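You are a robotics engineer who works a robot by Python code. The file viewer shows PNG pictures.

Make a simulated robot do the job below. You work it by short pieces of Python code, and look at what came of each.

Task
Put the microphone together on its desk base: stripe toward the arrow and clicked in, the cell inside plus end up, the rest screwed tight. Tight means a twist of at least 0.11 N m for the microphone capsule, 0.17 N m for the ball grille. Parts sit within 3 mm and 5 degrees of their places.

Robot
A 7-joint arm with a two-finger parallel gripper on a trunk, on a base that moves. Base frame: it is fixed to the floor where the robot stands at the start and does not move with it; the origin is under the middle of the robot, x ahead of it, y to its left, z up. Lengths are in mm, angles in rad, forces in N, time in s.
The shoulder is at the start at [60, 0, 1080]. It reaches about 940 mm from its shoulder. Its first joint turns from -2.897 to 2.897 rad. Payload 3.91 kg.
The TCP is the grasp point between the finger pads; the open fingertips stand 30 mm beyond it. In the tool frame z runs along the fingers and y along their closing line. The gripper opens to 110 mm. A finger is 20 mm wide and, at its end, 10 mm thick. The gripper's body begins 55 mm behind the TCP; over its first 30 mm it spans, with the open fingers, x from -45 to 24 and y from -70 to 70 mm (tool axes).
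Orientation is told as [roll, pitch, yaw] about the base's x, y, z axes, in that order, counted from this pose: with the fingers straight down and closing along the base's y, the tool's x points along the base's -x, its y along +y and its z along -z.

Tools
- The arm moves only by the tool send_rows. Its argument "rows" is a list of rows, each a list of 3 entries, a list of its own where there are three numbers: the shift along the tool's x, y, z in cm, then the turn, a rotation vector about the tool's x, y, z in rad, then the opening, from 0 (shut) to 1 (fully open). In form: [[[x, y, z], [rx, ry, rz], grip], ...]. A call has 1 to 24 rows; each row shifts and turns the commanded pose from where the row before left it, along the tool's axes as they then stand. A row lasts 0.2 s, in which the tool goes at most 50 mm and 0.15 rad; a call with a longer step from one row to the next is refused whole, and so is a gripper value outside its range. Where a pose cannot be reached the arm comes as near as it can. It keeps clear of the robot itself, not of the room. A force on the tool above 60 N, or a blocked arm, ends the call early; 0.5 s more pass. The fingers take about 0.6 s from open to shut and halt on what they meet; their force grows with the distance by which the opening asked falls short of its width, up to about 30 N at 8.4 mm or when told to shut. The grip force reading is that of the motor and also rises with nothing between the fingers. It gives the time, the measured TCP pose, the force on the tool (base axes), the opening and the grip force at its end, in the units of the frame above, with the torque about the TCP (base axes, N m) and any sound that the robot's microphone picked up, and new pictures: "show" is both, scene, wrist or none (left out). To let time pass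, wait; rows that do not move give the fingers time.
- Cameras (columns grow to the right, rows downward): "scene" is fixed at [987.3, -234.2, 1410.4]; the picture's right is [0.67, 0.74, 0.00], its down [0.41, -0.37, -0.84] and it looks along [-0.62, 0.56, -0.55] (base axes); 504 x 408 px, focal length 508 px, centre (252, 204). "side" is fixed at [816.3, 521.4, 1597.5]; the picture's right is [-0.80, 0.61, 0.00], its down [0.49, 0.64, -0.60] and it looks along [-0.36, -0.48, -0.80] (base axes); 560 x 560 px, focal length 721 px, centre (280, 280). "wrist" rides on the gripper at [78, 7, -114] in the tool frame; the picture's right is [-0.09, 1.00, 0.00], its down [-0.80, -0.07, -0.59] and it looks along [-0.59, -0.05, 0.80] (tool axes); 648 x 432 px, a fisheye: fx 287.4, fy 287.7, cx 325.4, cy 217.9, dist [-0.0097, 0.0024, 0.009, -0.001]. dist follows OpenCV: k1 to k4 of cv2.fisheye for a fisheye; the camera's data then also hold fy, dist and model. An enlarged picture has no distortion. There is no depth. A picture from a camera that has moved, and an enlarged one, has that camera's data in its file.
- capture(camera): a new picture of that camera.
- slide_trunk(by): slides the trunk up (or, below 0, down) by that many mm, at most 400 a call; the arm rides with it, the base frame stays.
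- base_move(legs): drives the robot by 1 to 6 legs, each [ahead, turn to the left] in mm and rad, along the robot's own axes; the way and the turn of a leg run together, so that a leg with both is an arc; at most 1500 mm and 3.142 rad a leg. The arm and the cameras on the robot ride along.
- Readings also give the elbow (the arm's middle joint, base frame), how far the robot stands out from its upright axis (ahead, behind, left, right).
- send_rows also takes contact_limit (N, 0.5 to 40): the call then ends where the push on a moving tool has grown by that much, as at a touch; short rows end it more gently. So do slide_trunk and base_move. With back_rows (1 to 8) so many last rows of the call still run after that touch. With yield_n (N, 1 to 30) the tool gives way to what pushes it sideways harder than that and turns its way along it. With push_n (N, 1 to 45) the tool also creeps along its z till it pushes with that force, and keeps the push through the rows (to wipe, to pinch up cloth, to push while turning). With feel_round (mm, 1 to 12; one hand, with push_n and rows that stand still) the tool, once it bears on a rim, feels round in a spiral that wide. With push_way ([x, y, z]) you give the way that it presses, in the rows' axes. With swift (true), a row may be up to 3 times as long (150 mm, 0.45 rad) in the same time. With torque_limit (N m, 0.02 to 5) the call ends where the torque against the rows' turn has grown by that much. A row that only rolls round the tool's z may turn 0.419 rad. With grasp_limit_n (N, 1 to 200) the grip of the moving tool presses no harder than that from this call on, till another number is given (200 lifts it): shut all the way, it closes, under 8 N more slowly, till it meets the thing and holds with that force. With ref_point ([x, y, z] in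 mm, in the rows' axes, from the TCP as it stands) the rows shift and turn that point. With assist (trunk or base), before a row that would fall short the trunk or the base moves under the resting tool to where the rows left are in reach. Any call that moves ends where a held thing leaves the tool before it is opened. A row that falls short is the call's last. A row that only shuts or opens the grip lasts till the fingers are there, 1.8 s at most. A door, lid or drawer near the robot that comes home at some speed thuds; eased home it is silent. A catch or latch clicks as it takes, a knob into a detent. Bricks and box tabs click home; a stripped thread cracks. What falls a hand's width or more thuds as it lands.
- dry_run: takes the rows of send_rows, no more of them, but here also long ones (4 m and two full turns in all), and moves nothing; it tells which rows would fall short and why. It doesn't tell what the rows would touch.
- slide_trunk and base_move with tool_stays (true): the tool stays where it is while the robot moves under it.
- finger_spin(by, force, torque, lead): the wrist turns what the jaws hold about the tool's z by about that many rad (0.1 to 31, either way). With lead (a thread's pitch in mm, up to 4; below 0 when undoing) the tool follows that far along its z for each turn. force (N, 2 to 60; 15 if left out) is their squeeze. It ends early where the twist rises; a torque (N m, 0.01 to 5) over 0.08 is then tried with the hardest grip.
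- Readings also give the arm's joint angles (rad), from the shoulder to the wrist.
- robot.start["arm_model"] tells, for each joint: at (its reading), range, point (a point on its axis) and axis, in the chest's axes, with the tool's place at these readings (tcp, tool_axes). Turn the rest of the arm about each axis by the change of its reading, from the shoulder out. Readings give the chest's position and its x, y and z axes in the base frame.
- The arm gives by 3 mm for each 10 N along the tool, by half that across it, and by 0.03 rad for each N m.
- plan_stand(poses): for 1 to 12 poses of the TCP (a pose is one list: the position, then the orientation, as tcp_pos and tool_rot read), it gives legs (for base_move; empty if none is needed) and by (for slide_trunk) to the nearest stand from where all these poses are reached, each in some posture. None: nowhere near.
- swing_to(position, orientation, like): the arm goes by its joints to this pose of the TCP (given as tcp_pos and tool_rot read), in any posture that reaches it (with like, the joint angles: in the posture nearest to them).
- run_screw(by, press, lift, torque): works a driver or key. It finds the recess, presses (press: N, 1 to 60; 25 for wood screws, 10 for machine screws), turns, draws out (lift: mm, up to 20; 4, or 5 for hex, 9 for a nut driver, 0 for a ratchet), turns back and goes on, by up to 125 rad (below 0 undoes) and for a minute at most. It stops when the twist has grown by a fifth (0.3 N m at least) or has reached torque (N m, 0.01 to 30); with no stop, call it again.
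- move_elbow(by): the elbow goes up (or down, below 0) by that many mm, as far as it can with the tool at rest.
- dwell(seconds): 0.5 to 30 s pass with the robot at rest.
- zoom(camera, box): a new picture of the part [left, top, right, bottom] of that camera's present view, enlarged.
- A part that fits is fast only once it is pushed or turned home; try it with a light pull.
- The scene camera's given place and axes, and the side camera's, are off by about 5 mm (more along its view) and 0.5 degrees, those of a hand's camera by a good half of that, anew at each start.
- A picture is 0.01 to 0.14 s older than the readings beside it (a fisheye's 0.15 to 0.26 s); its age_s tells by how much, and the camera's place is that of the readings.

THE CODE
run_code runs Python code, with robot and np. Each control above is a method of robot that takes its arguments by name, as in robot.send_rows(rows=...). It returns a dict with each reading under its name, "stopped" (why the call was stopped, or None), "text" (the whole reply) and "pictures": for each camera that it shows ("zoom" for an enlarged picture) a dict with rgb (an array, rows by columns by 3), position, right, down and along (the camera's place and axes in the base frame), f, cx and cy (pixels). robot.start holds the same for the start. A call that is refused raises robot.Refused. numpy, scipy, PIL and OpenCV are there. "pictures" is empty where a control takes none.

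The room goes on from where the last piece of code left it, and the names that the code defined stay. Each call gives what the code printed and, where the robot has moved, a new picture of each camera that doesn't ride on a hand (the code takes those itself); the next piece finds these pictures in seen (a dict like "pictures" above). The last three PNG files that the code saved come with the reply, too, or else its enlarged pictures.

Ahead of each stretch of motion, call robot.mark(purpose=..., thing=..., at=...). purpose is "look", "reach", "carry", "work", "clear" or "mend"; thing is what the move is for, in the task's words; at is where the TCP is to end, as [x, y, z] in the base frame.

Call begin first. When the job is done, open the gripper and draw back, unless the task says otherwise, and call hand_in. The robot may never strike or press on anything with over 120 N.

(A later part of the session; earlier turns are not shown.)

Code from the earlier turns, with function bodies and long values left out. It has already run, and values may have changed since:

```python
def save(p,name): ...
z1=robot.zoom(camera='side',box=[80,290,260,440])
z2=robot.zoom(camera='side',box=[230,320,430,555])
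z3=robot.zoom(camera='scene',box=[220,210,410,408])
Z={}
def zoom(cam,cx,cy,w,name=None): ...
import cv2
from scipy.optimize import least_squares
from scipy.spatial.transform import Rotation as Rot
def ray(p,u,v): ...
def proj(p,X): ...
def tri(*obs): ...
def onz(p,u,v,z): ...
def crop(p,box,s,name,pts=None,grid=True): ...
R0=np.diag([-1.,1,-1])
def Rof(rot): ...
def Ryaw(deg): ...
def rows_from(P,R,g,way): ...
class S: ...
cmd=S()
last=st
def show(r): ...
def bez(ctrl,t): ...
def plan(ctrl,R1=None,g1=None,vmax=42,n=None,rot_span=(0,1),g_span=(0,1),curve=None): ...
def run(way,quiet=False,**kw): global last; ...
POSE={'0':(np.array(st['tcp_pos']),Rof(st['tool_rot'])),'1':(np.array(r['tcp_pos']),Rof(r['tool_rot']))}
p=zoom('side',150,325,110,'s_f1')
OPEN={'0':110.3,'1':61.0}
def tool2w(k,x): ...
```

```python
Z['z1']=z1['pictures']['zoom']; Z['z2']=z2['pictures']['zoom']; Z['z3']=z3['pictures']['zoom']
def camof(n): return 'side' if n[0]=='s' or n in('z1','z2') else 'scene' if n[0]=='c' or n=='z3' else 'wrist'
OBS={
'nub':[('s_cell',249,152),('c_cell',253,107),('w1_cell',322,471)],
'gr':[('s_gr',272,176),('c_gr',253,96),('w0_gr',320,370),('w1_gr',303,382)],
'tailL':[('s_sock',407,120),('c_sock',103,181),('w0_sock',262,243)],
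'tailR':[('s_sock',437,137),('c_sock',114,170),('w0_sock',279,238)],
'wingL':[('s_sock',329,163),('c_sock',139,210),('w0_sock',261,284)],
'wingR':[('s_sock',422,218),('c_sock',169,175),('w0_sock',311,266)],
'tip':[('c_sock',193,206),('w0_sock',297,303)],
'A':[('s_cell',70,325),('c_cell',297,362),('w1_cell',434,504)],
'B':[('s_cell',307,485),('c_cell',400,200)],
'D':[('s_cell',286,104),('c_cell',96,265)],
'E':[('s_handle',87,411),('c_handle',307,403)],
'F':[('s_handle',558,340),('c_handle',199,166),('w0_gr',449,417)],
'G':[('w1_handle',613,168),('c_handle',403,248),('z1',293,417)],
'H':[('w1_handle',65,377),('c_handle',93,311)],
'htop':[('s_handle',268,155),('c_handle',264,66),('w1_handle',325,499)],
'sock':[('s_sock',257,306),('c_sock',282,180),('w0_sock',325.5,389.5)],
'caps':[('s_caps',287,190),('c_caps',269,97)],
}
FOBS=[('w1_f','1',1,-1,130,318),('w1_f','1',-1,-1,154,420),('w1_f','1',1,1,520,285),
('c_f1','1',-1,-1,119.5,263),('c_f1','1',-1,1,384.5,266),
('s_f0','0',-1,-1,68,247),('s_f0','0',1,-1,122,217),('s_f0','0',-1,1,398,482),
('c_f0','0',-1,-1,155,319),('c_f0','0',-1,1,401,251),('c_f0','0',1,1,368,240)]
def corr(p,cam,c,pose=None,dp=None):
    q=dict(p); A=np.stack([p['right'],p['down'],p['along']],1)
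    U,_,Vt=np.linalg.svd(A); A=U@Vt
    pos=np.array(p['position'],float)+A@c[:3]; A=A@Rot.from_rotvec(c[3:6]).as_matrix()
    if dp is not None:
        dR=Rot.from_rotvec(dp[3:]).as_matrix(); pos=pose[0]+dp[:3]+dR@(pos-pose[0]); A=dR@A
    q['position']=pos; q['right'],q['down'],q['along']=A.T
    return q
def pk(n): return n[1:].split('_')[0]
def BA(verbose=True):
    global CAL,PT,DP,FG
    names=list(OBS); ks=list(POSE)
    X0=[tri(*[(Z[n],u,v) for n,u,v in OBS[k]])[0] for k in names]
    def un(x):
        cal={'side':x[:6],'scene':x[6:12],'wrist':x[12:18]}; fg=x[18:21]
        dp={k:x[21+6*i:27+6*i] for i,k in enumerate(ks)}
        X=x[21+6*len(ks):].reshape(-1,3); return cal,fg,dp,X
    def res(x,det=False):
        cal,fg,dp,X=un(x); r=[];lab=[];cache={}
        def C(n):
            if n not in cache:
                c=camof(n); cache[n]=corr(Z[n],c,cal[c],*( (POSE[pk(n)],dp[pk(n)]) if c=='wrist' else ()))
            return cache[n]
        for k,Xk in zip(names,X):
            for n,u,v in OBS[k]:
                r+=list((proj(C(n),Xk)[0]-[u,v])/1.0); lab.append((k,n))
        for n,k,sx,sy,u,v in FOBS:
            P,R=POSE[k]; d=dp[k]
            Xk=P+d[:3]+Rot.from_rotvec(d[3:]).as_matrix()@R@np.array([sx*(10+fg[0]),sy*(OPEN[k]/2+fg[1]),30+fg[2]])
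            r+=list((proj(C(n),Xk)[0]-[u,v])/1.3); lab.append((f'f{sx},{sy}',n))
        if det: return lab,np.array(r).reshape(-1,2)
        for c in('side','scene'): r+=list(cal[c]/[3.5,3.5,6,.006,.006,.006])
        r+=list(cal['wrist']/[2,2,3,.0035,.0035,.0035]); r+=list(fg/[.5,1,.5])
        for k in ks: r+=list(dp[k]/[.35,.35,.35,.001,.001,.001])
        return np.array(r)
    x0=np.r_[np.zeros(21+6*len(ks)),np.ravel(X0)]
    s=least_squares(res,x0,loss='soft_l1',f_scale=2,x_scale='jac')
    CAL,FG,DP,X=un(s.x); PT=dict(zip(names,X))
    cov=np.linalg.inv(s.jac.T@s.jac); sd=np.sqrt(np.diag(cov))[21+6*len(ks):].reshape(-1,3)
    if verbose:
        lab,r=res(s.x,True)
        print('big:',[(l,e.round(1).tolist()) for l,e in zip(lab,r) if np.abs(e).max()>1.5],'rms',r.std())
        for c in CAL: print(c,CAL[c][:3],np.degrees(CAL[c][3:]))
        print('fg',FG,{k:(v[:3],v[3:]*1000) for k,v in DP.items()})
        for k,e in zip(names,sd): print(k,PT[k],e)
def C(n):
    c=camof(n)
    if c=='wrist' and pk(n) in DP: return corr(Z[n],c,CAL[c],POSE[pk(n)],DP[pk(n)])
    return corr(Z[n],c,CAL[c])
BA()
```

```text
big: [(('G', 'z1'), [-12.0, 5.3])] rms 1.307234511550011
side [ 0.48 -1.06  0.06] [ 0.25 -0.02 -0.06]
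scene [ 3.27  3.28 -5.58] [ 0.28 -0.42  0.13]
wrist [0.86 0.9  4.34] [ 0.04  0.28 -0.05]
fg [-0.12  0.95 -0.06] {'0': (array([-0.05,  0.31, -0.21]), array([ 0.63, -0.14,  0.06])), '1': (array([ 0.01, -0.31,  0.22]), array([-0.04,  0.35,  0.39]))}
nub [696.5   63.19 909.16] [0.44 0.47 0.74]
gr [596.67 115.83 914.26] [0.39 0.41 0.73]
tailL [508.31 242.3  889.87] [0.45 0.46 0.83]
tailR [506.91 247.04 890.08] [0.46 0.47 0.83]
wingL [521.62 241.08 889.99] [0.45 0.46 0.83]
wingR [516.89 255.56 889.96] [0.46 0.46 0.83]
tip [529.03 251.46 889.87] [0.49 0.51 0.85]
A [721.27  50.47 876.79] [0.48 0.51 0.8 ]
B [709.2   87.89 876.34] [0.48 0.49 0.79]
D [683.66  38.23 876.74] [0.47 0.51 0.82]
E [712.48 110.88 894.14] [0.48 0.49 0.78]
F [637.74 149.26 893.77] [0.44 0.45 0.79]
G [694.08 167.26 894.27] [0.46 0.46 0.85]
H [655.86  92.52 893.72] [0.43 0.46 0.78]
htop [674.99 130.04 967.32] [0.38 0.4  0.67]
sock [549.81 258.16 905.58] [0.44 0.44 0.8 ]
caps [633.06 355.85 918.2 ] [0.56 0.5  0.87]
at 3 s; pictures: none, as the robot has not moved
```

```python
OBS['G']=OBS['G'][:2]; BA()
def circ(c,r,a0=0,a1=360,n=72,R=np.eye(3)):
    a=np.radians(np.linspace(a0,a1,n,endpoint=(a1-a0)<360)); return np.array(c)+(R@np.stack([r*np.cos(a),r*np.sin(a),0*a])).T
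h=PT['htop']
pts=np.vstack([circ(h,11),circ(h,7.8),circ(h-[0,0,10],14),circ(h-[0,0,38],14)])
crop(Z['w1_handle'],(180,140,480,610),2,'a.png',proj(C('w1_handle'),pts))
crop(Z['s_handle'],(170,80,430,460),2,'b.png',proj(C('s_handle'),pts))
crop(Z['c_handle'],(180,20,340,340),3,'c.png',proj(C('c_handle'),pts))
a,_=tri((C('w1_handle'),282.5,335),(C('s_handle'),363.7,187)); b,_=tri((C('w1_handle'),319,331),(C('s_handle'),360.5,206))
print(a,b,_); m=(a+b)/2-h; print(m,np.hypot(*m[:2]),np.degrees(np.arctan2(m[1],m[0])))
t=(PT['tailL']+PT['tailR'])/2
for d in (t-PT['sock'],t-PT['tip'],(PT['wingL']+PT['wingR'])/2-PT['sock']): print(np.degrees(np.arctan2(d[1],d[0]))%360)
for u,v in [('A','B'),('D','A'),('E','G'),('H','F'),('H','E'),('F','G')]:
    d=PT[v]-PT[u]; print(u,v,np.linalg.norm(d),np.degrees(np.arctan2(d[1],d[0])))
print((PT['E']+PT['F']+PT['G']+PT['H'])/4,(PT['B']+PT['D'])/2)
```

```text
big: [] rms 0.41154504273705705
side [ 0.69 -1.    0.2 ] [ 0.26 -0.03 -0.07]
scene [ 3.65  3.2  -5.66] [ 0.28 -0.46  0.14]
wrist [0.87 0.99 4.27] [ 0.06  0.27 -0.04]
fg [-0.12  0.96 -0.06] {'0': (array([-0.05,  0.31, -0.2 ]), array([ 0.56, -0.14,  0.16])), '1': (array([ 0.01, -0.31,  0.21]), array([0.05, 0.32, 0.25]))}
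nub [696.44  63.19 909.08] [0.44 0.47 0.73]
gr [596.58 115.82 914.16] [0.39 0.41 0.73]
tailL [508.19 242.25 889.78] [0.45 0.46 0.83]
tailR [506.79 247.   889.99] [0.45 0.46 0.83]
wingL [521.5  241.04 889.9 ] [0.45 0.46 0.83]
wingR [516.77 255.52 889.88] [0.46 0.46 0.83]
tip [528.92 251.42 889.77] [0.49 0.51 0.85]
A [721.21  50.47 876.69] [0.48 0.51 0.8 ]
B [709.12  87.88 876.22] [0.47 0.49 0.79]
D [683.59  38.21 876.64] [0.47 0.51 0.82]
E [712.4  110.88 894.03] [0.48 0.49 0.78]
F [637.64 149.23 893.65] [0.44 0.45 0.79]
G [694.26 167.3  893.84] [0.45 0.46 0.82]
H [655.81  92.53 893.62] [0.43 0.46 0.78]
htop [674.97 130.06 967.3 ] [0.38 0.4  0.67]
sock [549.7  258.13 905.49] [0.44 0.44 0.8 ]
caps [632.91 355.83 918.06] [0.55 0.5  0.87]
[662.71 136.86 954.28] [665.24 139.95 954.72] [0.15 0.15]
[-10.99   8.35 -12.8 ] 13.804128621584946 142.78557786111503
197.74300679476522
197.5994239766696
197.86282105205322
A B 39.311693985342146 107.90914939868357
D A 39.56260928672086 18.05102566900423
E G 59.2624428669098 107.81633026684862
H F 59.54318418542487 107.76944059216636
H E 59.488294774853586 17.974497072035962
F G 59.438306125407465 17.703735204216997
[675.03 129.98 893.78] [696.35  63.05 876.43]
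at 3 s; pictures: a.png, b.png, c.png
```

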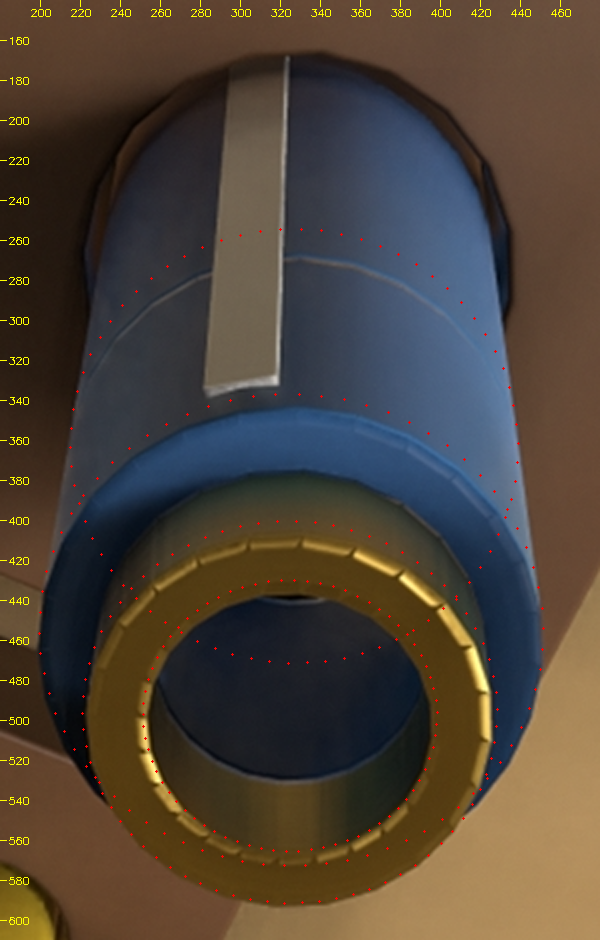

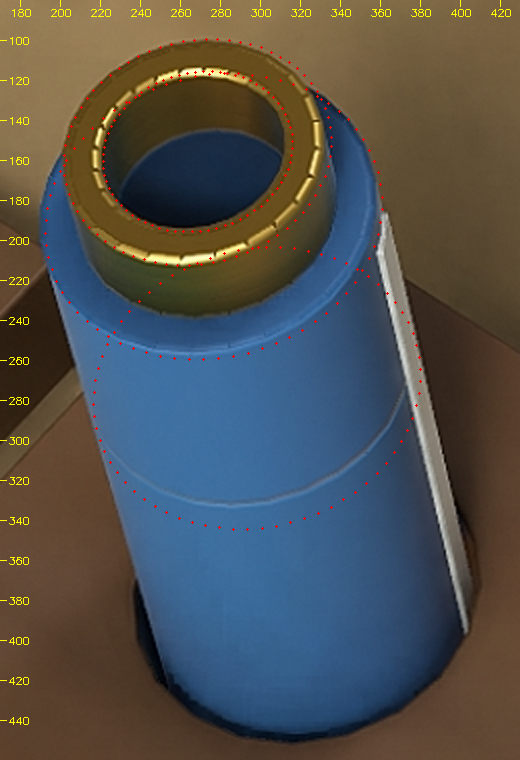

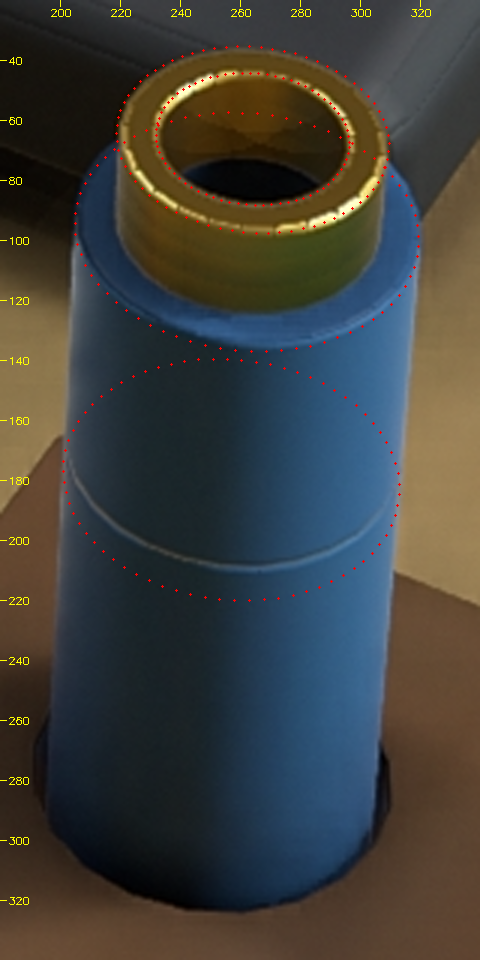

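```python
off=np.array(last['tcp_pos'])-cmd.P; print(off)
way=plan([np.array([675.0,130.0,985])-off*[.8,.8,0],np.array([675.0,130.0,942])-off*[.8,.8,0]],Ryaw(-37.4),0.40,vmax=22,rot_span=(0,.6))
print(len(way))
r=run(way,show='wrist'); save(r['pictures']['wrist'],'w.png')
```

```text
[1.  0.2 0. ]
5
time_s: 4.9
tcp_pos: [674.1, 128.6, 941.0]
tool_rot: [0.001, 0.003, -0.648]
force: [-0.2, -0.8, -0.3]
moment: [0.01, 0.01, -0.03]
opening: 44.4
grip_force: 0.1
joint angles: [-0.339, 0.866, -0.23, 1.278, 0.206, 1.023, 0.728]
joints allow a turn about the tool's z of: [2.618, -4.363]
cmd [674.2  129.84 942.  ] stopped None
at 5 s; pictures: scene, side, w.png
```

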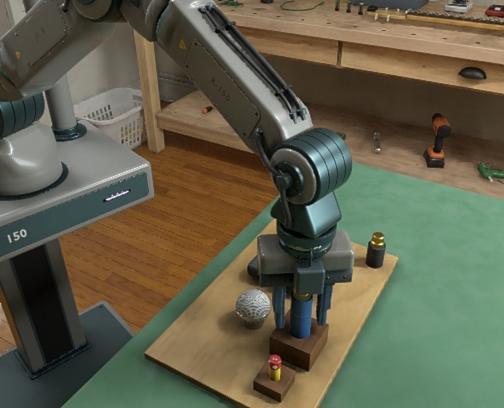

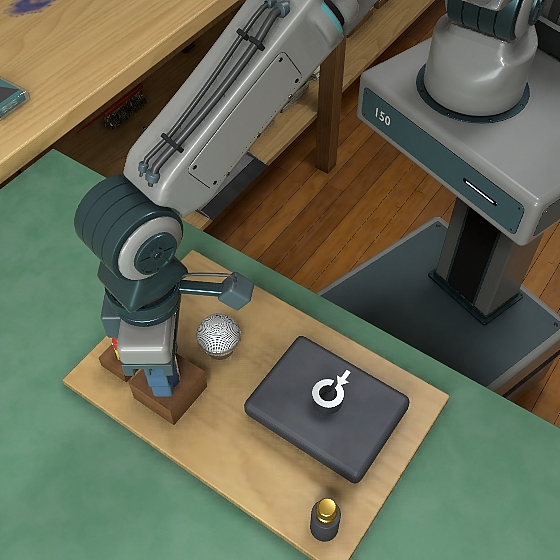

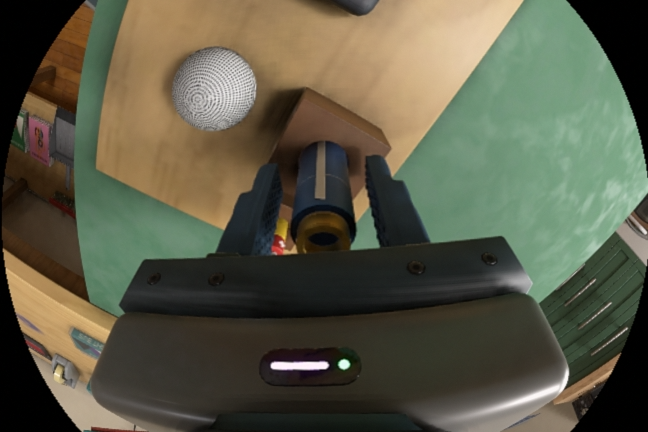

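```python
POSE['2']=(np.array(r['tcp_pos']),Rof(r['tool_rot'])); OPEN['2']=44.4
p=zoom('wrist',325,170,170,'w2_h')
print(p['position'], POSE['2'][1].T@(p['position']-POSE['2'][0]))
for n,k in[('w1_f','1'),('w0_gr','0')]: print(POSE[k][1].T@(Z[n]['position']-POSE[k][0]))
pts=np.vstack([circ(h,11),circ(h-[0,0,9],13.75),[PT[k] for k in 'EFGH'],PT['nub']])
crop(p,(0,0,648,648),1.5,'a.png',proj(C('w2_h'),pts))
p=zoom('wrist',215,90,108,'w2_gr'); print(proj(C('w2_gr'),PT['gr']))
```

```text
[ 616.6  181.6 1055.3] [  78.18    7.66 -114.06]
[  78.09    6.9  -114.59]
[  77.61    6.5  -113.82]
[[292.18 393.57]]
at 5 s; pictures: w2_h.png, a.png, w2_gr.png
```

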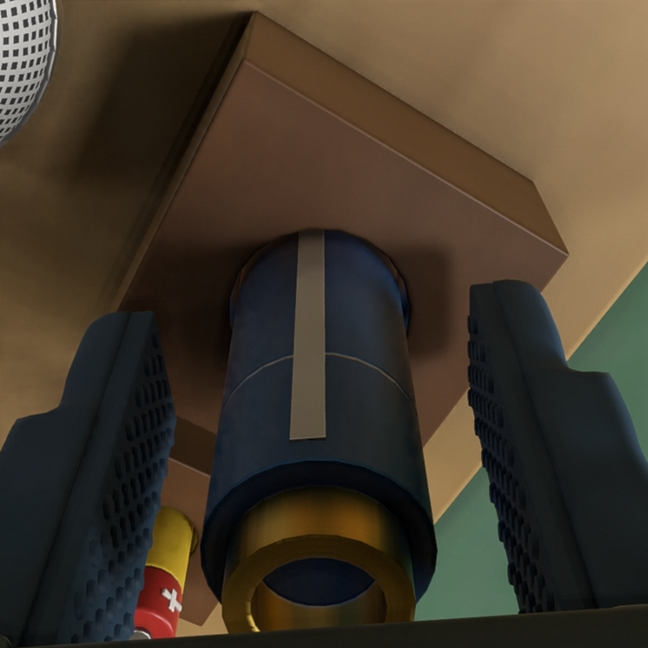

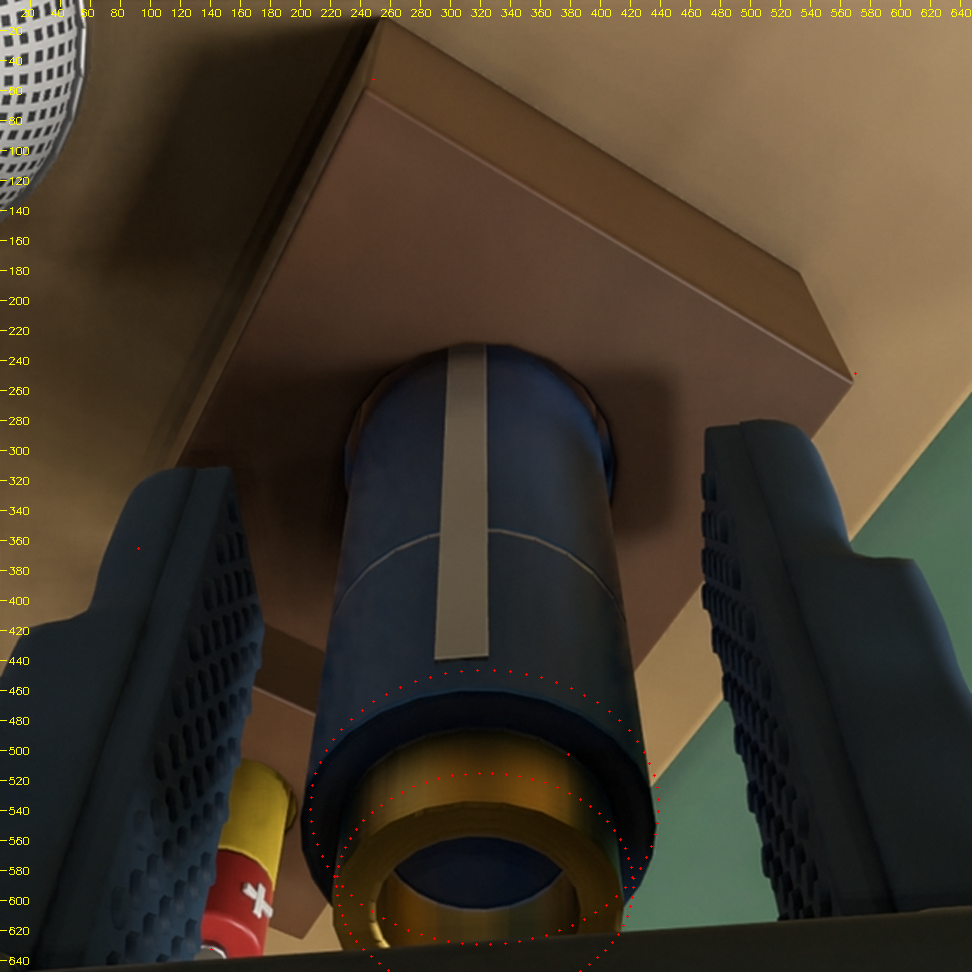

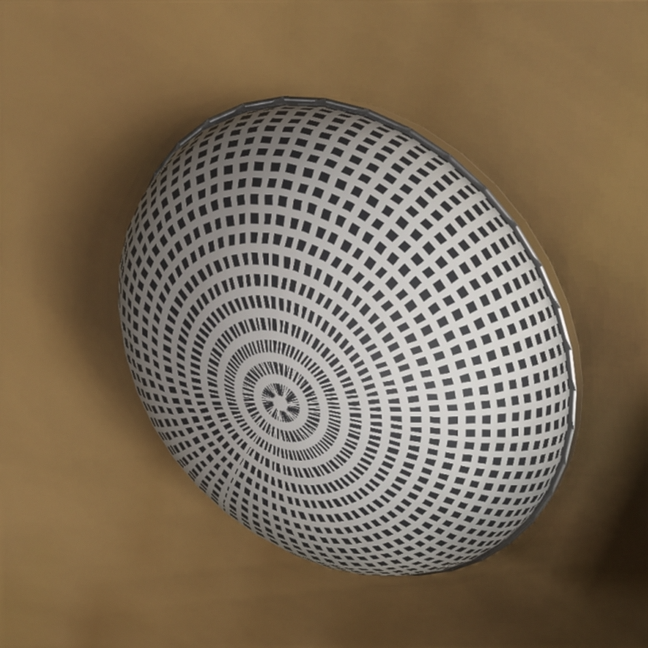

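```python
def Acam(p):
    A=np.stack([p['right'],p['down'],p['along']],1); U,_,Vt=np.linalg.svd(A); return U@Vt
Ms=[POSE[k][1].T@Acam(Z[n]) for n,k in[('w1_f','1'),('w0_gr','0'),('w2_h','2')]]
M=Rot.from_matrix(np.array(Ms)).mean().as_matrix()
print([ (Rot.from_matrix(M.T@m).as_rotvec()*1000) for m in Ms]); print(M.round(4).tolist())
tcam=np.array([78,7,-114.1])
def pose_from_cam(p):
    R=Acam(p)@M.T; return np.array(p['position'])-R@tcam,R
def eul(R): return Rot.from_matrix(R@R0.T).as_euler('xyz')
for n,k in[('w0_gr','0'),('w1_f','1'),('w2_h','2')]:
    P_,R_=pose_from_cam(Z[n]); print(k,P_,eul(R_)*1000,'|',POSE[k][0],eul(POSE[k][1])*1000)
POSE_READ=dict(POSE)
for n,k in[('w0_gr','0'),('w1_f','1'),('w2_h','2')]: POSE[k]=pose_from_cam(Z[n])
OBS['G'].append(('w2_h',568,253)); OBS['F'].append(('w2_h',245,60)); OBS['gr'].append(('w2_gr',281,403))
OBS['st1']=[('w1_handle',282.5,335),('s_handle',363.7,187),('w2_h',290,439)]
OBS['st2']=[('w1_handle',319,331),('s_handle',360.5,206),('w2_h',326,437)]
FOBS+=[('w2_h','2',1,-1,153,311),('w2_h','2',-1,-1,176,418),('w2_h','2',1,1,470,285)]
BA()
```

```text
[array([ 0.18, -0.35,  0.12]), array([ 0.13,  1.17, -0.78]), array([-0.31, -0.82,  0.66])]
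[[-0.0883, -0.8008, -0.5924], [0.9961, -0.0704, -0.0533], [0.001, -0.5948, 0.8039]]
0 [ 344.68  207.06 1187.91] [0.49 1.09 1.33] | [ 344.3  207.4 1188.2] [0. 1. 0.]
1 [ 675.81  130.17 1012.48] [   0.8     0.2  -752.31] | [ 676.   130.2 1012. ] [   1.    0. -752.]
2 [674.31 129.13 940.98] [   0.71    2.71 -649.02] | [674.1 128.6 941. ] [   1.    3. -648.]
big: [(('htop', 's_handle'), [1.7, 0.7]), (('f1,-1', 'w2_h'), [3.4, -0.7]), (('f-1,-1', 'w2_h'), [2.7, 1.4]), (('f1,1', 'w2_h'), [-3.5, 0.2])] rms 0.7187382960679615
side [ 0.73 -1.14  1.55] [ 0.29 -0.08 -0.01]
scene [ 2.59  1.84 -4.71] [ 0.2  -0.39  0.11]
wrist [0.89 0.72 4.44] [-0.09  0.23 -0.02]
fg [-0.23  1.08 -0.06] {'0': (array([-0.06,  0.18, -0.06]), array([ 0.29,  0.05, -0.05])), '1': (array([-0.03, -0.55,  0.59]), array([-0.31,  0.36,  0.89])), '2': (array([ 0.07,  0.29, -0.46]), array([ 0.26, -0.39, -0.65]))}
nub [696.39  62.87 910.31] [0.33 0.38 0.7 ]
gr [596.83 115.34 915.37] [0.29 0.34 0.69]
tailL [508.77 241.52 890.82] [0.37 0.39 0.78]
tailR [507.38 246.26 891.03] [0.37 0.39 0.78]
wingL [522.05 240.31 890.96] [0.36 0.38 0.78]
wingR [517.34 254.76 890.93] [0.37 0.39 0.79]
tip [529.47 250.69 890.82] [0.41 0.44 0.8 ]
A [721.13  50.12 878.08] [0.36 0.42 0.76]
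B [709.11  87.45 877.61] [0.36 0.4  0.75]
D [683.63  37.9  878.03] [0.36 0.42 0.78]
E [712.37 110.42 895.36] [0.37 0.41 0.75]
F [637.95 148.66 895.01] [0.3  0.34 0.74]
G [694.19 166.71 895.  ] [0.34 0.36 0.75]
H [655.89  92.14 894.84] [0.33 0.38 0.75]
htop [674.87 129.7  968.25] [0.29 0.34 0.65]
sock [550.18 257.37 906.54] [0.35 0.37 0.76]
caps [633.22 354.82 919.16] [0.46 0.42 0.81]
st1 [662.73 136.42 955.39] [0.29 0.35 0.73]
st2 [665.26 139.49 955.54] [0.3  0.35 0.72]
at 5 s; pictures: none, as the robot has not moved
```

```python
p=zoom('wrist',325,170,170,'w2_h2'); print(p['age_s'],p['f'],Z['w1_f']['f'],np.abs(p['rgb'].astype(float)-Z['w2_h']['rgb']).mean())
r=robot.dwell(seconds=0.5); show(r)
p=zoom('wrist',325,170,170,'w2_h3'); print(p['age_s'],p['position'],np.abs(p['rgb'].astype(float)-Z['w2_h']['rgb']).mean())
```

```text
0.232 1010.7 948.1 5.52111831910786
time_s: 5.4
tcp_pos: [674.3, 128.6, 940.9]
tool_rot: [0.001, 0.001, -0.65]
force: [0.5, 0.0, 0.2]
mean force: [-0.06, -0.21, -0.24]
moment: [-0.02, 0.0, 0.01]
opening: 44.4
grip_force: 0.0
joint angles: [-0.339, 0.866, -0.232, 1.276, 0.208, 1.023, 0.73]
0.21 [ 616.8  181.7 1055.1] 6.744099444952497
at 5 s; pictures: scene, side, w2_h2.png, w2_h3.png
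```

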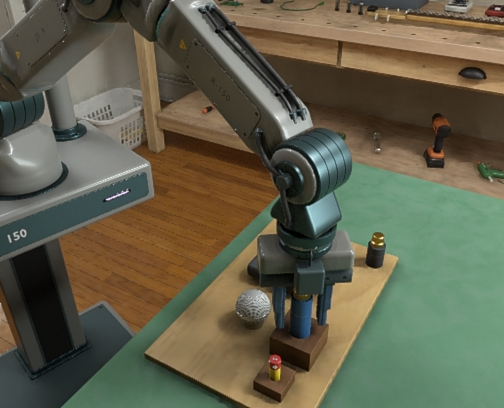

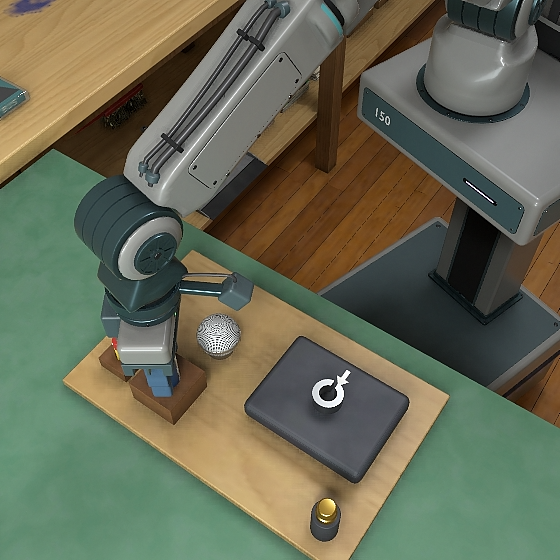

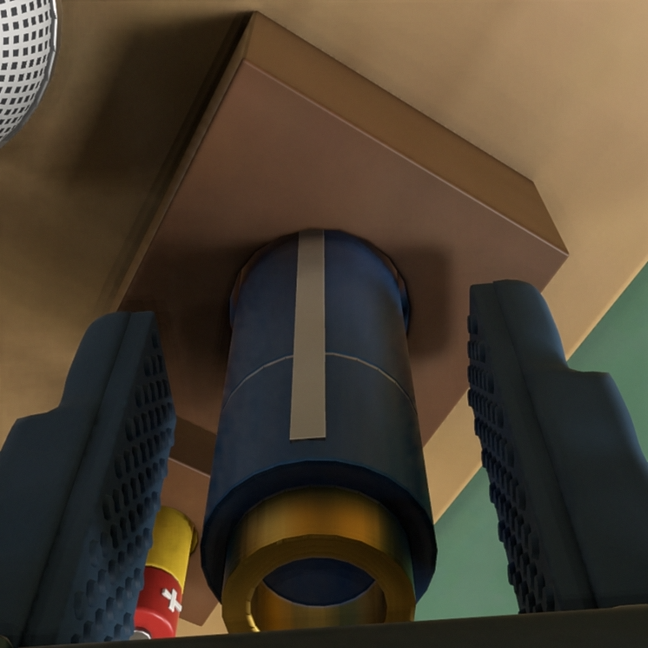

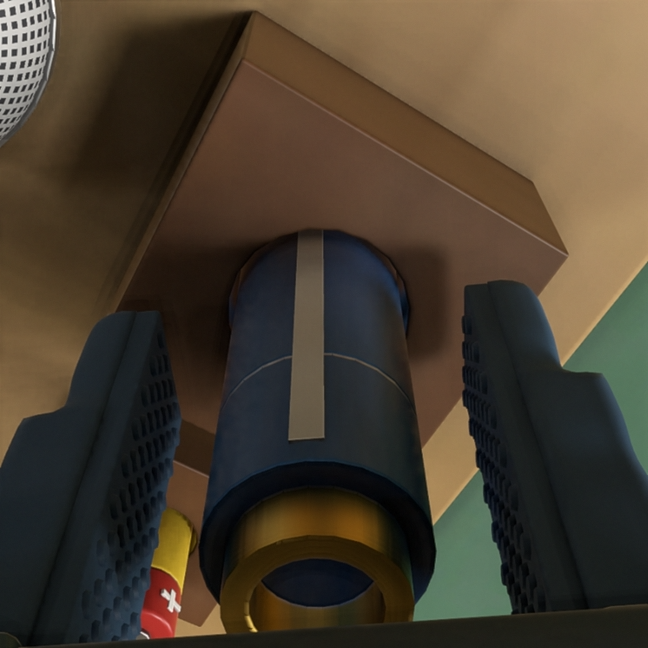

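```python
def shift(a,b,box):
    l,t,r_,bt=box
    A=cv2.cvtColor(np.uint8(Z[a]['rgb']),cv2.COLOR_RGB2GRAY).astype('f4'); B=cv2.cvtColor(np.uint8(Z[b]['rgb']),cv2.COLOR_RGB2GRAY).astype('f4')
    w=np.eye(2,3,dtype='f4'); w[:,2]=[l,t]
    _,w=cv2.findTransformECC(A[t:bt,l:r_],B,w,cv2.MOTION_TRANSLATION,(3,200,1e-6)); return w[:,2]-[l,t]
dG=shift('w2_h','w2_h3',(540,225,600,275)); dF=shift('w2_h','w2_h3',(220,5,280,90)); dS=shift('w2_h','w2_h3',(270,400,350,470))
dL=shift('w2_h','w2_h3',(80,300,170,380)); dRr=shift('w2_h','w2_h3',(455,275,520,330)); print(dG,dF,dS,dL,dRr)
OBS['G'][-1]=('w2_h3',*(np.array([568,253])+dG)); OBS['F'][-1]=('w2_h3',*(np.array([245,60])+dF))
OBS['st1'][-1]=('w2_h3',*(np.array([290,439])+dS)); OBS['st2'][-1]=('w2_h3',*(np.array([326,437])+dS))
FOBS[-3:]=[('w2_h3','2',1,-1,153+5.5,311),('w2_h3','2',-1,-1,176+6,418),('w2_h3','2',1,1,470-5.5,285.5)]
p=zoom('wrist',215,90,108,'w2_gr3'); dg=shift('w2_gr','w2_gr3',(240,360,320,440)); print(dg)
OBS['gr'][-1]=('w2_gr3',*(np.array([281,403])+dg))
POSE['2']=pose_from_cam(Z['w2_h3'])
import inspect
DPS={'1':[.5,.5,1.5,.001,.001,.001]}
src_ok=True
def BA(verbose=True):
    global CAL,PT,DP,FG
    names=list(OBS); ks=list(POSE)
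    X0=[tri(*[(Z[n],u,v) for n,u,v in OBS[k]])[0] for k in names]
    def un(x):
        cal={'side':x[:6],'scene':x[6:12],'wrist':x[12:18]}; fg=x[18:21]
        dp={k:x[21+6*i:27+6*i] for i,k in enumerate(ks)}
        X=x[21+6*len(ks):].reshape(-1,3); return cal,fg,dp,X
    def res(x,det=False):
        cal,fg,dp,X=un(x); r=[];lab=[];cache={}
        def C(n):
            if n not in cache:
                c=camof(n); cache[n]=corr(Z[n],c,cal[c],*( (POSE[pk(n)],dp[pk(n)]) if c=='wrist' else ()))
            return cache[n]
        for k,Xk in zip(names,X):
            for n,u,v in OBS[k]:
                r+=list((proj(C(n),Xk)[0]-[u,v])/1.0); lab.append((k,n))
        for n,k,sx,sy,u,v in FOBS:
            P,R=POSE[k]; d=dp[k]
            if k in DPS and camof(n)!='wrist': d=d*.3
            Xk=P+d[:3]+Rot.from_rotvec(d[3:]).as_matrix()@R@np.array([sx*(10+fg[0]),sy*(OPEN[k]/2+fg[1]),30+fg[2]])
            r+=list((proj(C(n),Xk)[0]-[u,v])/1.3); lab.append((f'f{sx},{sy}',n))
        if det: return lab,np.array(r).reshape(-1,2)
        for c in('side','scene'): r+=list(cal[c]/[3.5,3.5,6,.006,.006,.006])
        r+=list(cal['wrist']/[2,2,3,.0035,.0035,.0035]); r+=list(fg/[.5,1,.5])
        for k in ks: r+=list(dp[k]/DPS.get(k,[.25,.25,.25,.001,.001,.001]))
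        return np.array(r)
    x0=np.r_[np.zeros(21+6*len(ks)),np.ravel(X0)]
    s=least_squares(res,x0,loss='soft_l1',f_scale=2,x_scale='jac')
    CAL,FG,DP,X=un(s.x); PT=dict(zip(names,X))
    cov=np.linalg.inv(s.jac.T@s.jac); sd=np.sqrt(np.diag(cov))[21+6*len(ks):].reshape(-1,3)
    if verbose:
        lab,r=res(s.x,True)
        print('big:',[(l,e.round(1).tolist()) for l,e in zip(lab,r) if np.abs(e).max()>1.5],'rms',r.std())
        for c in CAL: print(c,CAL[c][:3],np.degrees(CAL[c][3:]))
        print('fg',FG,{k:(v[:3],v[3:]*1000) for k,v in DP.items()})
        for k,e in zip(names,sd): print(k,PT[k],e)
BA()
P2,R2=POSE['2']; P2=P2+DP['2'][:3]
print('tcp',P2,'handle in tool',R2.T@(PT['htop']-P2))
m=(PT['st1']+PT['st2'])/2-PT['htop']; print(np.degrees(np.arctan2(m[1],m[0])))
```

```text
[-0.46  0.29] [-0.73 -0.26] [-1.2   0.66] [ 5.1  -0.38] [-5.5   0.57]
[-2.29 -0.65]
big: [] rms 0.45960139026910224
side [ 1.06 -1.88  1.61] [ 0.25 -0.11  0.03]
scene [ 2.87  1.18 -4.66] [ 0.15 -0.41  0.13]
wrist [0.8  0.61 4.73] [-0.1   0.24 -0.01]
fg [-0.25  0.81 -0.05] {'0': (array([0.02, 0.09, 0.02]), array([-0.07, -0.16, -0.21])), '1': (array([-0.11, -0.56,  1.58]), array([-0.02,  0.06,  0.84])), '2': (array([ 0.1 ,  0.17, -0.02]), array([ 0.33, -0.19, -0.35]))}
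nub [696.5   62.67 910.77] [0.26 0.29 0.63]
gr [596.89 115.17 915.63] [0.24 0.27 0.63]
tailL [508.93 241.3  890.96] [0.32 0.33 0.73]
tailR [507.54 246.04 891.17] [0.32 0.33 0.73]
wingL [522.21 240.09 891.11] [0.32 0.33 0.72]
wingR [517.5  254.53 891.07] [0.33 0.33 0.73]
tip [529.61 250.45 890.99] [0.38 0.39 0.75]
A [721.26  49.93 878.56] [0.29 0.32 0.67]
B [709.24  87.25 878.04] [0.3  0.31 0.67]
D [683.76  37.74 878.47] [0.3  0.33 0.69]
E [712.49 110.21 895.78] [0.31 0.32 0.67]
F [638.07 148.47 895.29] [0.25 0.27 0.67]
G [694.31 166.51 895.32] [0.29 0.27 0.68]
H [655.98  91.93 895.21] [0.27 0.3  0.67]
htop [674.96 129.48 968.64] [0.25 0.26 0.6 ]
sock [550.31 257.14 906.71] [0.31 0.3  0.7 ]
caps [633.32 354.53 919.3 ] [0.42 0.32 0.76]
st1 [662.79 136.19 955.7 ] [0.25 0.28 0.67]
st2 [665.32 139.27 955.86] [0.25 0.28 0.67]
tcp [674.56 129.31 940.77] handle in tool [ -0.15   0.4  -27.86]
142.89329990877377
at 5 s; pictures: w2_gr3.png
```

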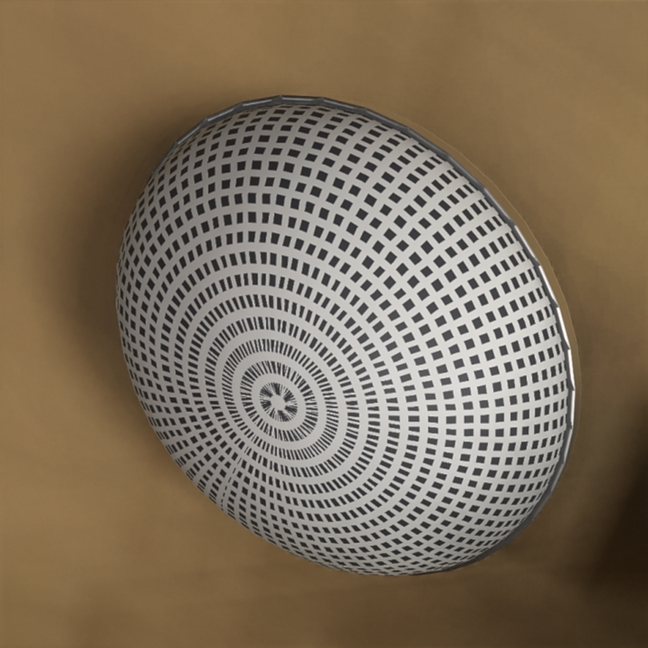

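```python
r=run([(cmd.P,cmd.R,0.0)])
```

```text
time_s: 6.0
tcp_pos: [674.0, 128.2, 941.3]
tool_rot: [-0.001, 0.003, -0.65]
force: [-0.4, -0.5, 0.3]
mean force: [-0.2, 0.03, 0.2]
moment: [-0.1, 0.03, -0.03]
opening: 27.8
grip_force: 30.1
joint angles: [-0.339, 0.866, -0.232, 1.276, 0.206, 1.025, 0.73]
joints allow a turn about the tool's z of: [2.618, -4.363]
cmd [674.2  129.84 942.  ] stopped None
at 6 s; pictures: scene, side
```

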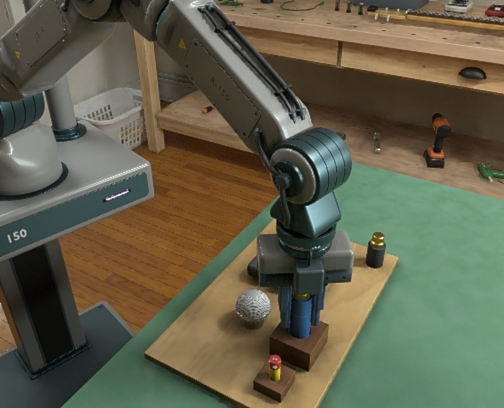

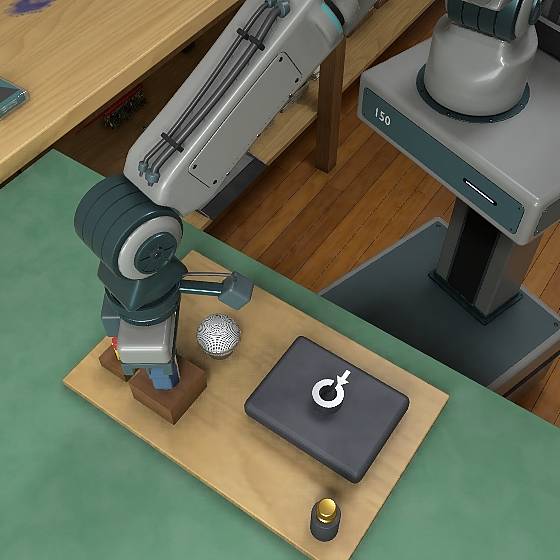

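```python
def carry(up_z,ctrl,R1=None,g1=None,vmax=40,v0=(4,9,13,16),vend=(16,9,4),still=2,g_span=(0,1),rot_span=(0,.85),down_z=None):
    """straight up to up_z, a Bezier arc through ctrl, then straight down to down_z"""
    R1=cmd.R if R1 is None else R1; g1=cmd.g if g1 is None else g1
    A=cmd.P.copy(); B=np.array([A[0],A[1],up_z]); ts=np.linspace(0,1,300)
    c1=np.array([A+(B-A)*t for t in ts[:-1]]); c2=np.array([bez([B]+[np.array(c,float) for c in ctrl],t) for t in ts])
    Cv=np.vstack([c1,c2]); E=c2[-1]
    if down_z is not None: Cv=np.vstack([Cv,[E+(np.array([E[0],E[1],down_z])-E)*t for t in ts[1:]]])
    s=np.r_[0,np.cumsum(np.linalg.norm(np.diff(Cv,axis=0),axis=1))]; L=s[-1]; sA=s[len(c1)]; sB=s[len(c1)+len(c2)-1]
    rv=Rot.from_matrix(cmd.R.T@R1).as_rotvec()
    for n in range(1,25):
        mid=L-sum(v0)-sum(vend); k=(np.arange(n)+.5)/n; w=0.55+0.45*np.minimum(1,1.6*np.sin(np.pi*k)); st_=np.r_[v0,w/w.sum()*mid,vend]
        ss=np.cumsum(st_); u=np.clip((ss-sA)/(sB-sA),0,1); fr=np.clip((u-rot_span[0])/(rot_span[1]-rot_span[0]),0,1)
        if st_.max()<=vmax and np.diff(np.r_[0,fr]).max()*np.linalg.norm(rv)<=.145: break
    fg=np.clip((u-g_span[0])/(g_span[1]-g_span[0]),0,1)
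    way=[(np.array([np.interp(a,s,Cv[:,i]) for i in range(3)]),cmd.R@Rot.from_rotvec(rv*b).as_matrix(),cmd.g+(g1-cmd.g)*c) for a,b,c in zip(ss,fr,fg)]
    return way+[way[-1]]*still
sk=PT['sock']
robot.mark(purpose='carry',thing='microphone handle',at=[550.3,257.1,972])
way=carry(992,[[674.2,129.8,1030],[sk[0],sk[1],1045],[sk[0],sk[1],997]],Ryaw(17.6))
print(len(way)); 
r=run(way,show='wrist'); save(r['pictures']['wrist'],'w.png')
```

```text
17
time_s: 9.5
tcp_pos: [550.1, 257.8, 996.9]
tool_rot: [0.0, 0.002, 0.309]
force: [0.5, -0.5, -0.8]
mean force: [-0.15, 0.21, -0.84]
moment: [0.01, 0.0, -0.02]
opening: 27.8
grip_force: 29.9
joint angles: [-0.51, 0.6, -0.04, 1.583, 0.028, 0.96, 0.154]
joints allow a turn about the tool's z of: [3.491, -3.84]
cmd [550.31 257.14 997.  ] stopped None
at 10 s; pictures: scene, side, w.png
```

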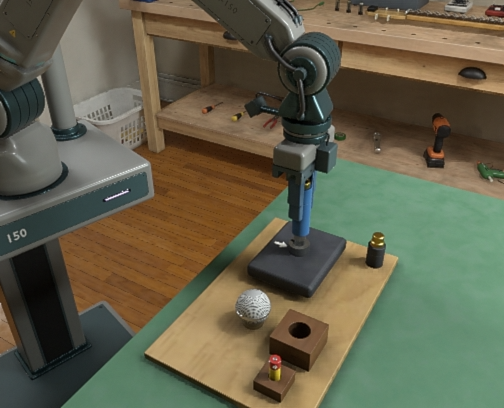

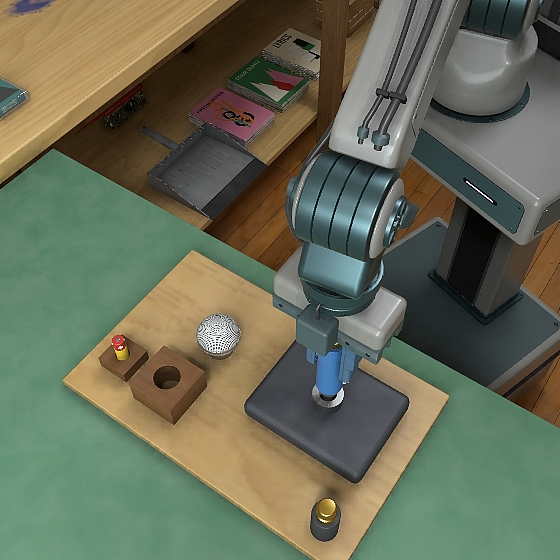

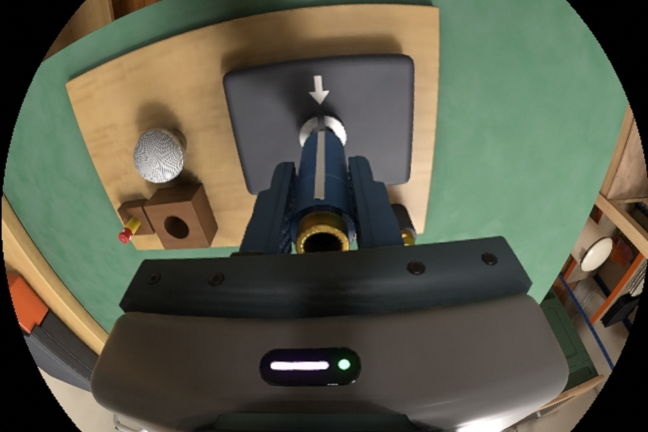

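```python
zoom('wrist',322,120,100,'w3_sock'); zoom('scene',297,238,70,'c_3'); zoom('side',329,388,70,'s_3')
POSE['3']=pose_from_cam(Z['w3_sock']); OPEN['3']=27.8; print(POSE['3'][0],eul(POSE['3'][1])*1000)
```

```text
[550.51 257.05 996.84] [  0.56   2.04 307.83]
at 10 s; pictures: w3_sock.png, c_3.png, s_3.png
```

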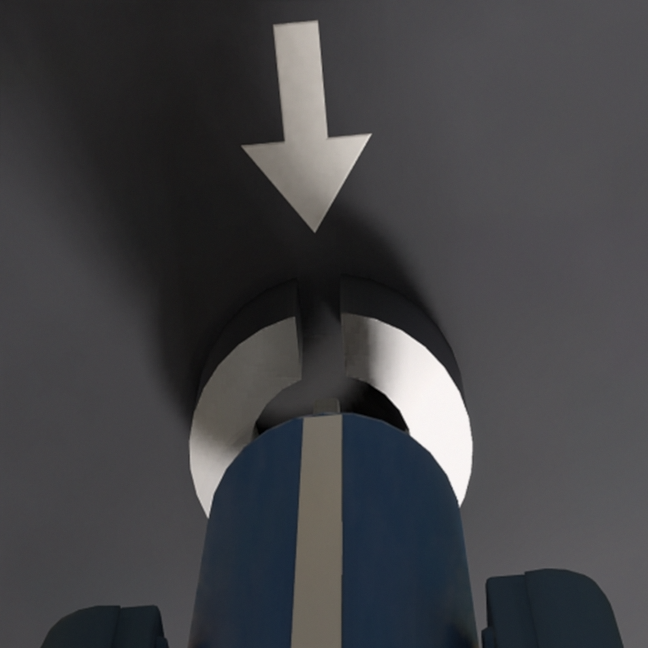

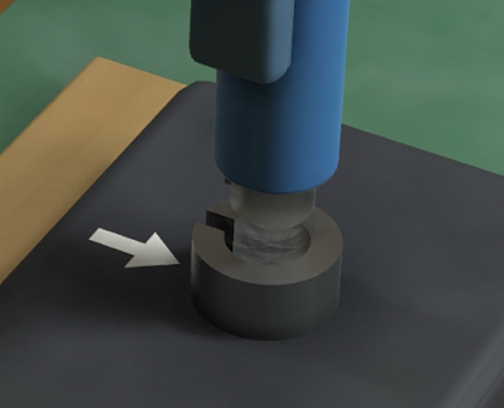

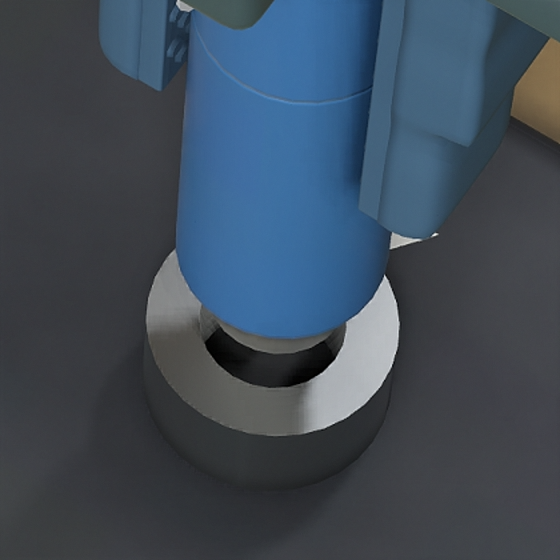

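```python
from scipy.ndimage import map_coordinates, gaussian_filter
OBS['tailL'].append(('w3_sock',274,24)); OBS['tailR'].append(('w3_sock',318,20)); OBS['wingL'].append(('w3_sock',241,145)); OBS['wingR'].append(('w3_sock',372,133)); OBS['tip'].append(('w3_sock',315,233))
OBS['sl1']=[('s_sock',307,205),('w3_sock',295,317),('c_sock',210,165)]
OBS['sl2']=[('s_sock',342,227),('w3_sock',343,313),('c_sock',220,152)]
FOBS+=[('w3_sock','3',1,-1,159,605),('w3_sock','3',1,1,486,576)]
BA()
def edges(p,uv,nrm,w=5,thr=4):
    im=gaussian_filter(np.asarray(p['rgb']).astype(float),(1,1,0)); out=[]
    t=np.arange(-w,w+.01,.25)
    for (u,v),n in zip(uv,nrm):
        prof=0
        for s_ in(-1.5,0,1.5):
            x=u-.5+t*n[0]-s_*n[1]; y=v-.5+t*n[1]+s_*n[0]
            prof=prof+np.stack([map_coordinates(im[...,c],[y,x],order=1,mode='nearest') for c in range(3)],1)/3
        g=np.linalg.norm(np.gradient(prof,axis=0),axis=1)*4; i=g.argmax()
        if g[i]<thr or i<2 or i>len(t)-3: out.append([np.nan,np.nan]); continue
        lo,hi=max(0,i-4),min(len(t),i+5); ww=np.maximum(g[lo:hi]-.6*g[i],0); tt=(t[lo:hi]*ww).sum()/ww.sum()
        out.append([u+tt*n[0],v+tt*n[1]])
    return np.array(out)
def curve_edges(p,X,w=5,thr=4):
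    uv=proj(p,X); tg=np.gradient(uv,axis=0); tg/=np.linalg.norm(tg,axis=1)[:,None]
    e=edges(p,uv,np.stack([tg[:,1],-tg[:,0]],1),w,thr); return e[~np.isnan(e[:,0])]
def azim(p,c): d=p['position']-c; return np.degrees(np.arctan2(d[1],d[0]))
def fit_circle(views,c0,r0,w=5,fixz=False,fixr=False,it=2,thr=4):
    """views: (name, a0, a1), arcs counted from the azimuth toward that camera"""
    c=np.array(c0,float); r=r0
    for k in range(it):
        E=[]
        for n,a0,a1 in views:
            p=C(n); az=azim(p,c); E.append((p,curve_edges(p,circ(c,r,az+a0,az+a1,max(6,int(abs(a1-a0)/4))),w if k==0 else 3,thr)))
        RR=[[ray(p,*e) for e in ee] for p,ee in E]
        def f(x):
            o=[]
            for rr in RR:
                for oo,d in rr:
                    q=oo+d*(x[2]-oo[2])/d[2]; o.append(np.hypot(*(q[:2]-x[:2]))-x[3])
            return np.r_[o,(x[2]-c0[2])*(100 if fixz else .01),(x[3]-r0)*(100 if fixr else .01)]
        s=least_squares(f,np.r_[c,r],loss='soft_l1',f_scale=.15); c,r=s.x[:3],s.x[3]
    return c,r,np.median(np.abs(s.fun)),E
def sil(p,c,r,z0,z1,side,n=20,ax=np.array([0,0,1.])):
    X=[]
    for z in np.linspace(z0,z1,n):
        q=np.array(c,float)+ax*(z-c[2])/ax[2]; d=p['position']-q; d-=ax*(d@ax); D=np.linalg.norm(d); d/=D; t=np.cross(ax,d)
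        X.append(q+r*(d*r/D+side*t*np.sqrt(1-(r/D)**2)))
    return np.array(X)
def fit_cyl(views,c0,r0,w=6,tilt=True,fixr=False,thr=4):
    """views: (name, side, z0, z1); the axis is told at the height of c0"""
    x=np.r_[c0[:2],0,0,r0]
    for k in range(2):
        ax=np.r_[x[2:4],1]; ax/=np.linalg.norm(ax); E=[]
        for n,side,z0,z1 in views:
            p=C(n); E.append((p,curve_edges(p,sil(p,np.r_[x[:2],c0[2]],x[4],z0,z1,side,ax=ax),w if k==0 else 3,thr)))
        RR=[ray(p,*e) for p,ee in E for e in ee]
        def f(x):
            ax=np.r_[x[2:4],1]; o=[]
            for oo,d in RR:
                nn=np.cross(d,ax); o.append(abs((oo-np.r_[x[:2],c0[2]])@nn)/np.linalg.norm(nn)-x[4])
            return np.r_[o,x[2:4]*(1 if tilt else 1000),(x[4]-r0)*(100 if fixr else .01)]
        s=least_squares(f,x,loss='soft_l1',f_scale=.15); x=s.x
    return x,np.median(np.abs(s.fun)),[len(e) for p,e in E],E
for v in ([('s_sock',0,359),('c_sock',90,270),('w3_sock',20,100),('w3_sock',-100,-20)],[('s_sock',0,359),('c_sock',90,270)]):
    c,rr,e,E=fit_circle(v,PT['sock'],17); print('sock outer',c,rr,e)
c,rr,e,E=fit_circle([('s_sock',0,359)],c,9.8,fixz=True); print('inner',c,rr,e)
x,e,n,E=fit_cyl([('s_3',1,935,945),('s_3',-1,935,965),('c_3',1,935,970),('c_3',-1,935,950),('w3_sock',1,935,965),('w3_sock',-1,935,965)],[550.5,257,930],13.8); print(x[:2],x[2:4]*1000,x[4],e,n)
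for i,nm in enumerate(['s_3','c_3','w3_sock']):
    crop(Z[nm],(0,0,Z[nm]['rgb'].shape[1],Z[nm]['rgb'].shape[0]),1.5,'abc'[i]+'.png',np.vstack([E[2*i][1],E[2*i+1][1],proj(C(nm),circ([x[0],x[1],931],x[4])),proj(C(nm),circ([x[0],x[1],917],9.3))]))
```

```text
big: [(('htop', 's_handle'), [1.6, 0.6])] rms 0.5025118764005193
side [ 0.64 -1.99  1.76] [ 0.25 -0.09  0.05]
scene [ 1.93  1.62 -4.51] [ 0.19 -0.34  0.1 ]
wrist [0.69 0.55 4.85] [-0.13  0.27  0.05]
fg [-0.26  0.75 -0.06] {'0': (array([0.13, 0.07, 0.02]), array([-0.16, -0.32, -0.29])), '1': (array([-0.1 , -0.63,  1.73]), array([-0.01,  0.08,  0.91])), '2': (array([0.18, 0.11, 0.09]), array([ 0.34, -0.14, -0.29])), '3': (array([-0.15,  0.11, -0.13]), array([ 0.21,  0.08, -0.03]))}
nub [696.54  62.61 910.96] [0.26 0.27 0.62]
gr [597.04 115.19 915.84] [0.22 0.23 0.62]
tailL [509.19 241.31 891.29] [0.24 0.25 0.7 ]
tailR [507.73 246.04 891.44] [0.24 0.25 0.7 ]
wingL [522.4  240.04 891.36] [0.24 0.25 0.69]
wingR [517.76 254.59 891.43] [0.24 0.25 0.69]
tip [529.99 250.46 891.4 ] [0.25 0.26 0.71]
A [721.3   49.89 878.81] [0.29 0.3  0.66]
B [709.3   87.21 878.31] [0.29 0.29 0.65]
D [683.81  37.73 878.71] [0.29 0.31 0.68]
E [712.56 110.15 896.03] [0.3  0.3  0.66]
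F [638.19 148.43 895.57] [0.23 0.24 0.66]
G [694.4  166.4  895.61] [0.28 0.24 0.66]
H [656.07  91.92 895.45] [0.26 0.28 0.66]
htop [675.   129.38 968.78] [0.24 0.24 0.59]
sock [550.58 257.13 907.06] [0.26 0.24 0.68]
caps [633.62 354.44 919.77] [0.37 0.28 0.71]
st1 [662.86 136.06 955.76] [0.24 0.26 0.67]
st2 [665.39 139.14 955.92] [0.24 0.25 0.67]
sl1 [535.57 249.46 907.18] [0.23 0.23 0.66]
sl2 [533.91 254.77 907.09] [0.24 0.23 0.66]
sock outer [550.68 257.07 907.13] 16.932647500767533 0.03502394880808346
sock outer [550.66 257.09 907.12] 16.926306300243063 0.02693925908301864
inner [550.63 257.08 907.12] 9.811368924640718 0.01735917825595301
[551.33 257.82] [ 0.72 -5.27] 13.89873426618528 0.061434684901190195 [8, 20, 20, 20, 20, 18]
at 10 s; pictures: a.png, b.png, c.png
```

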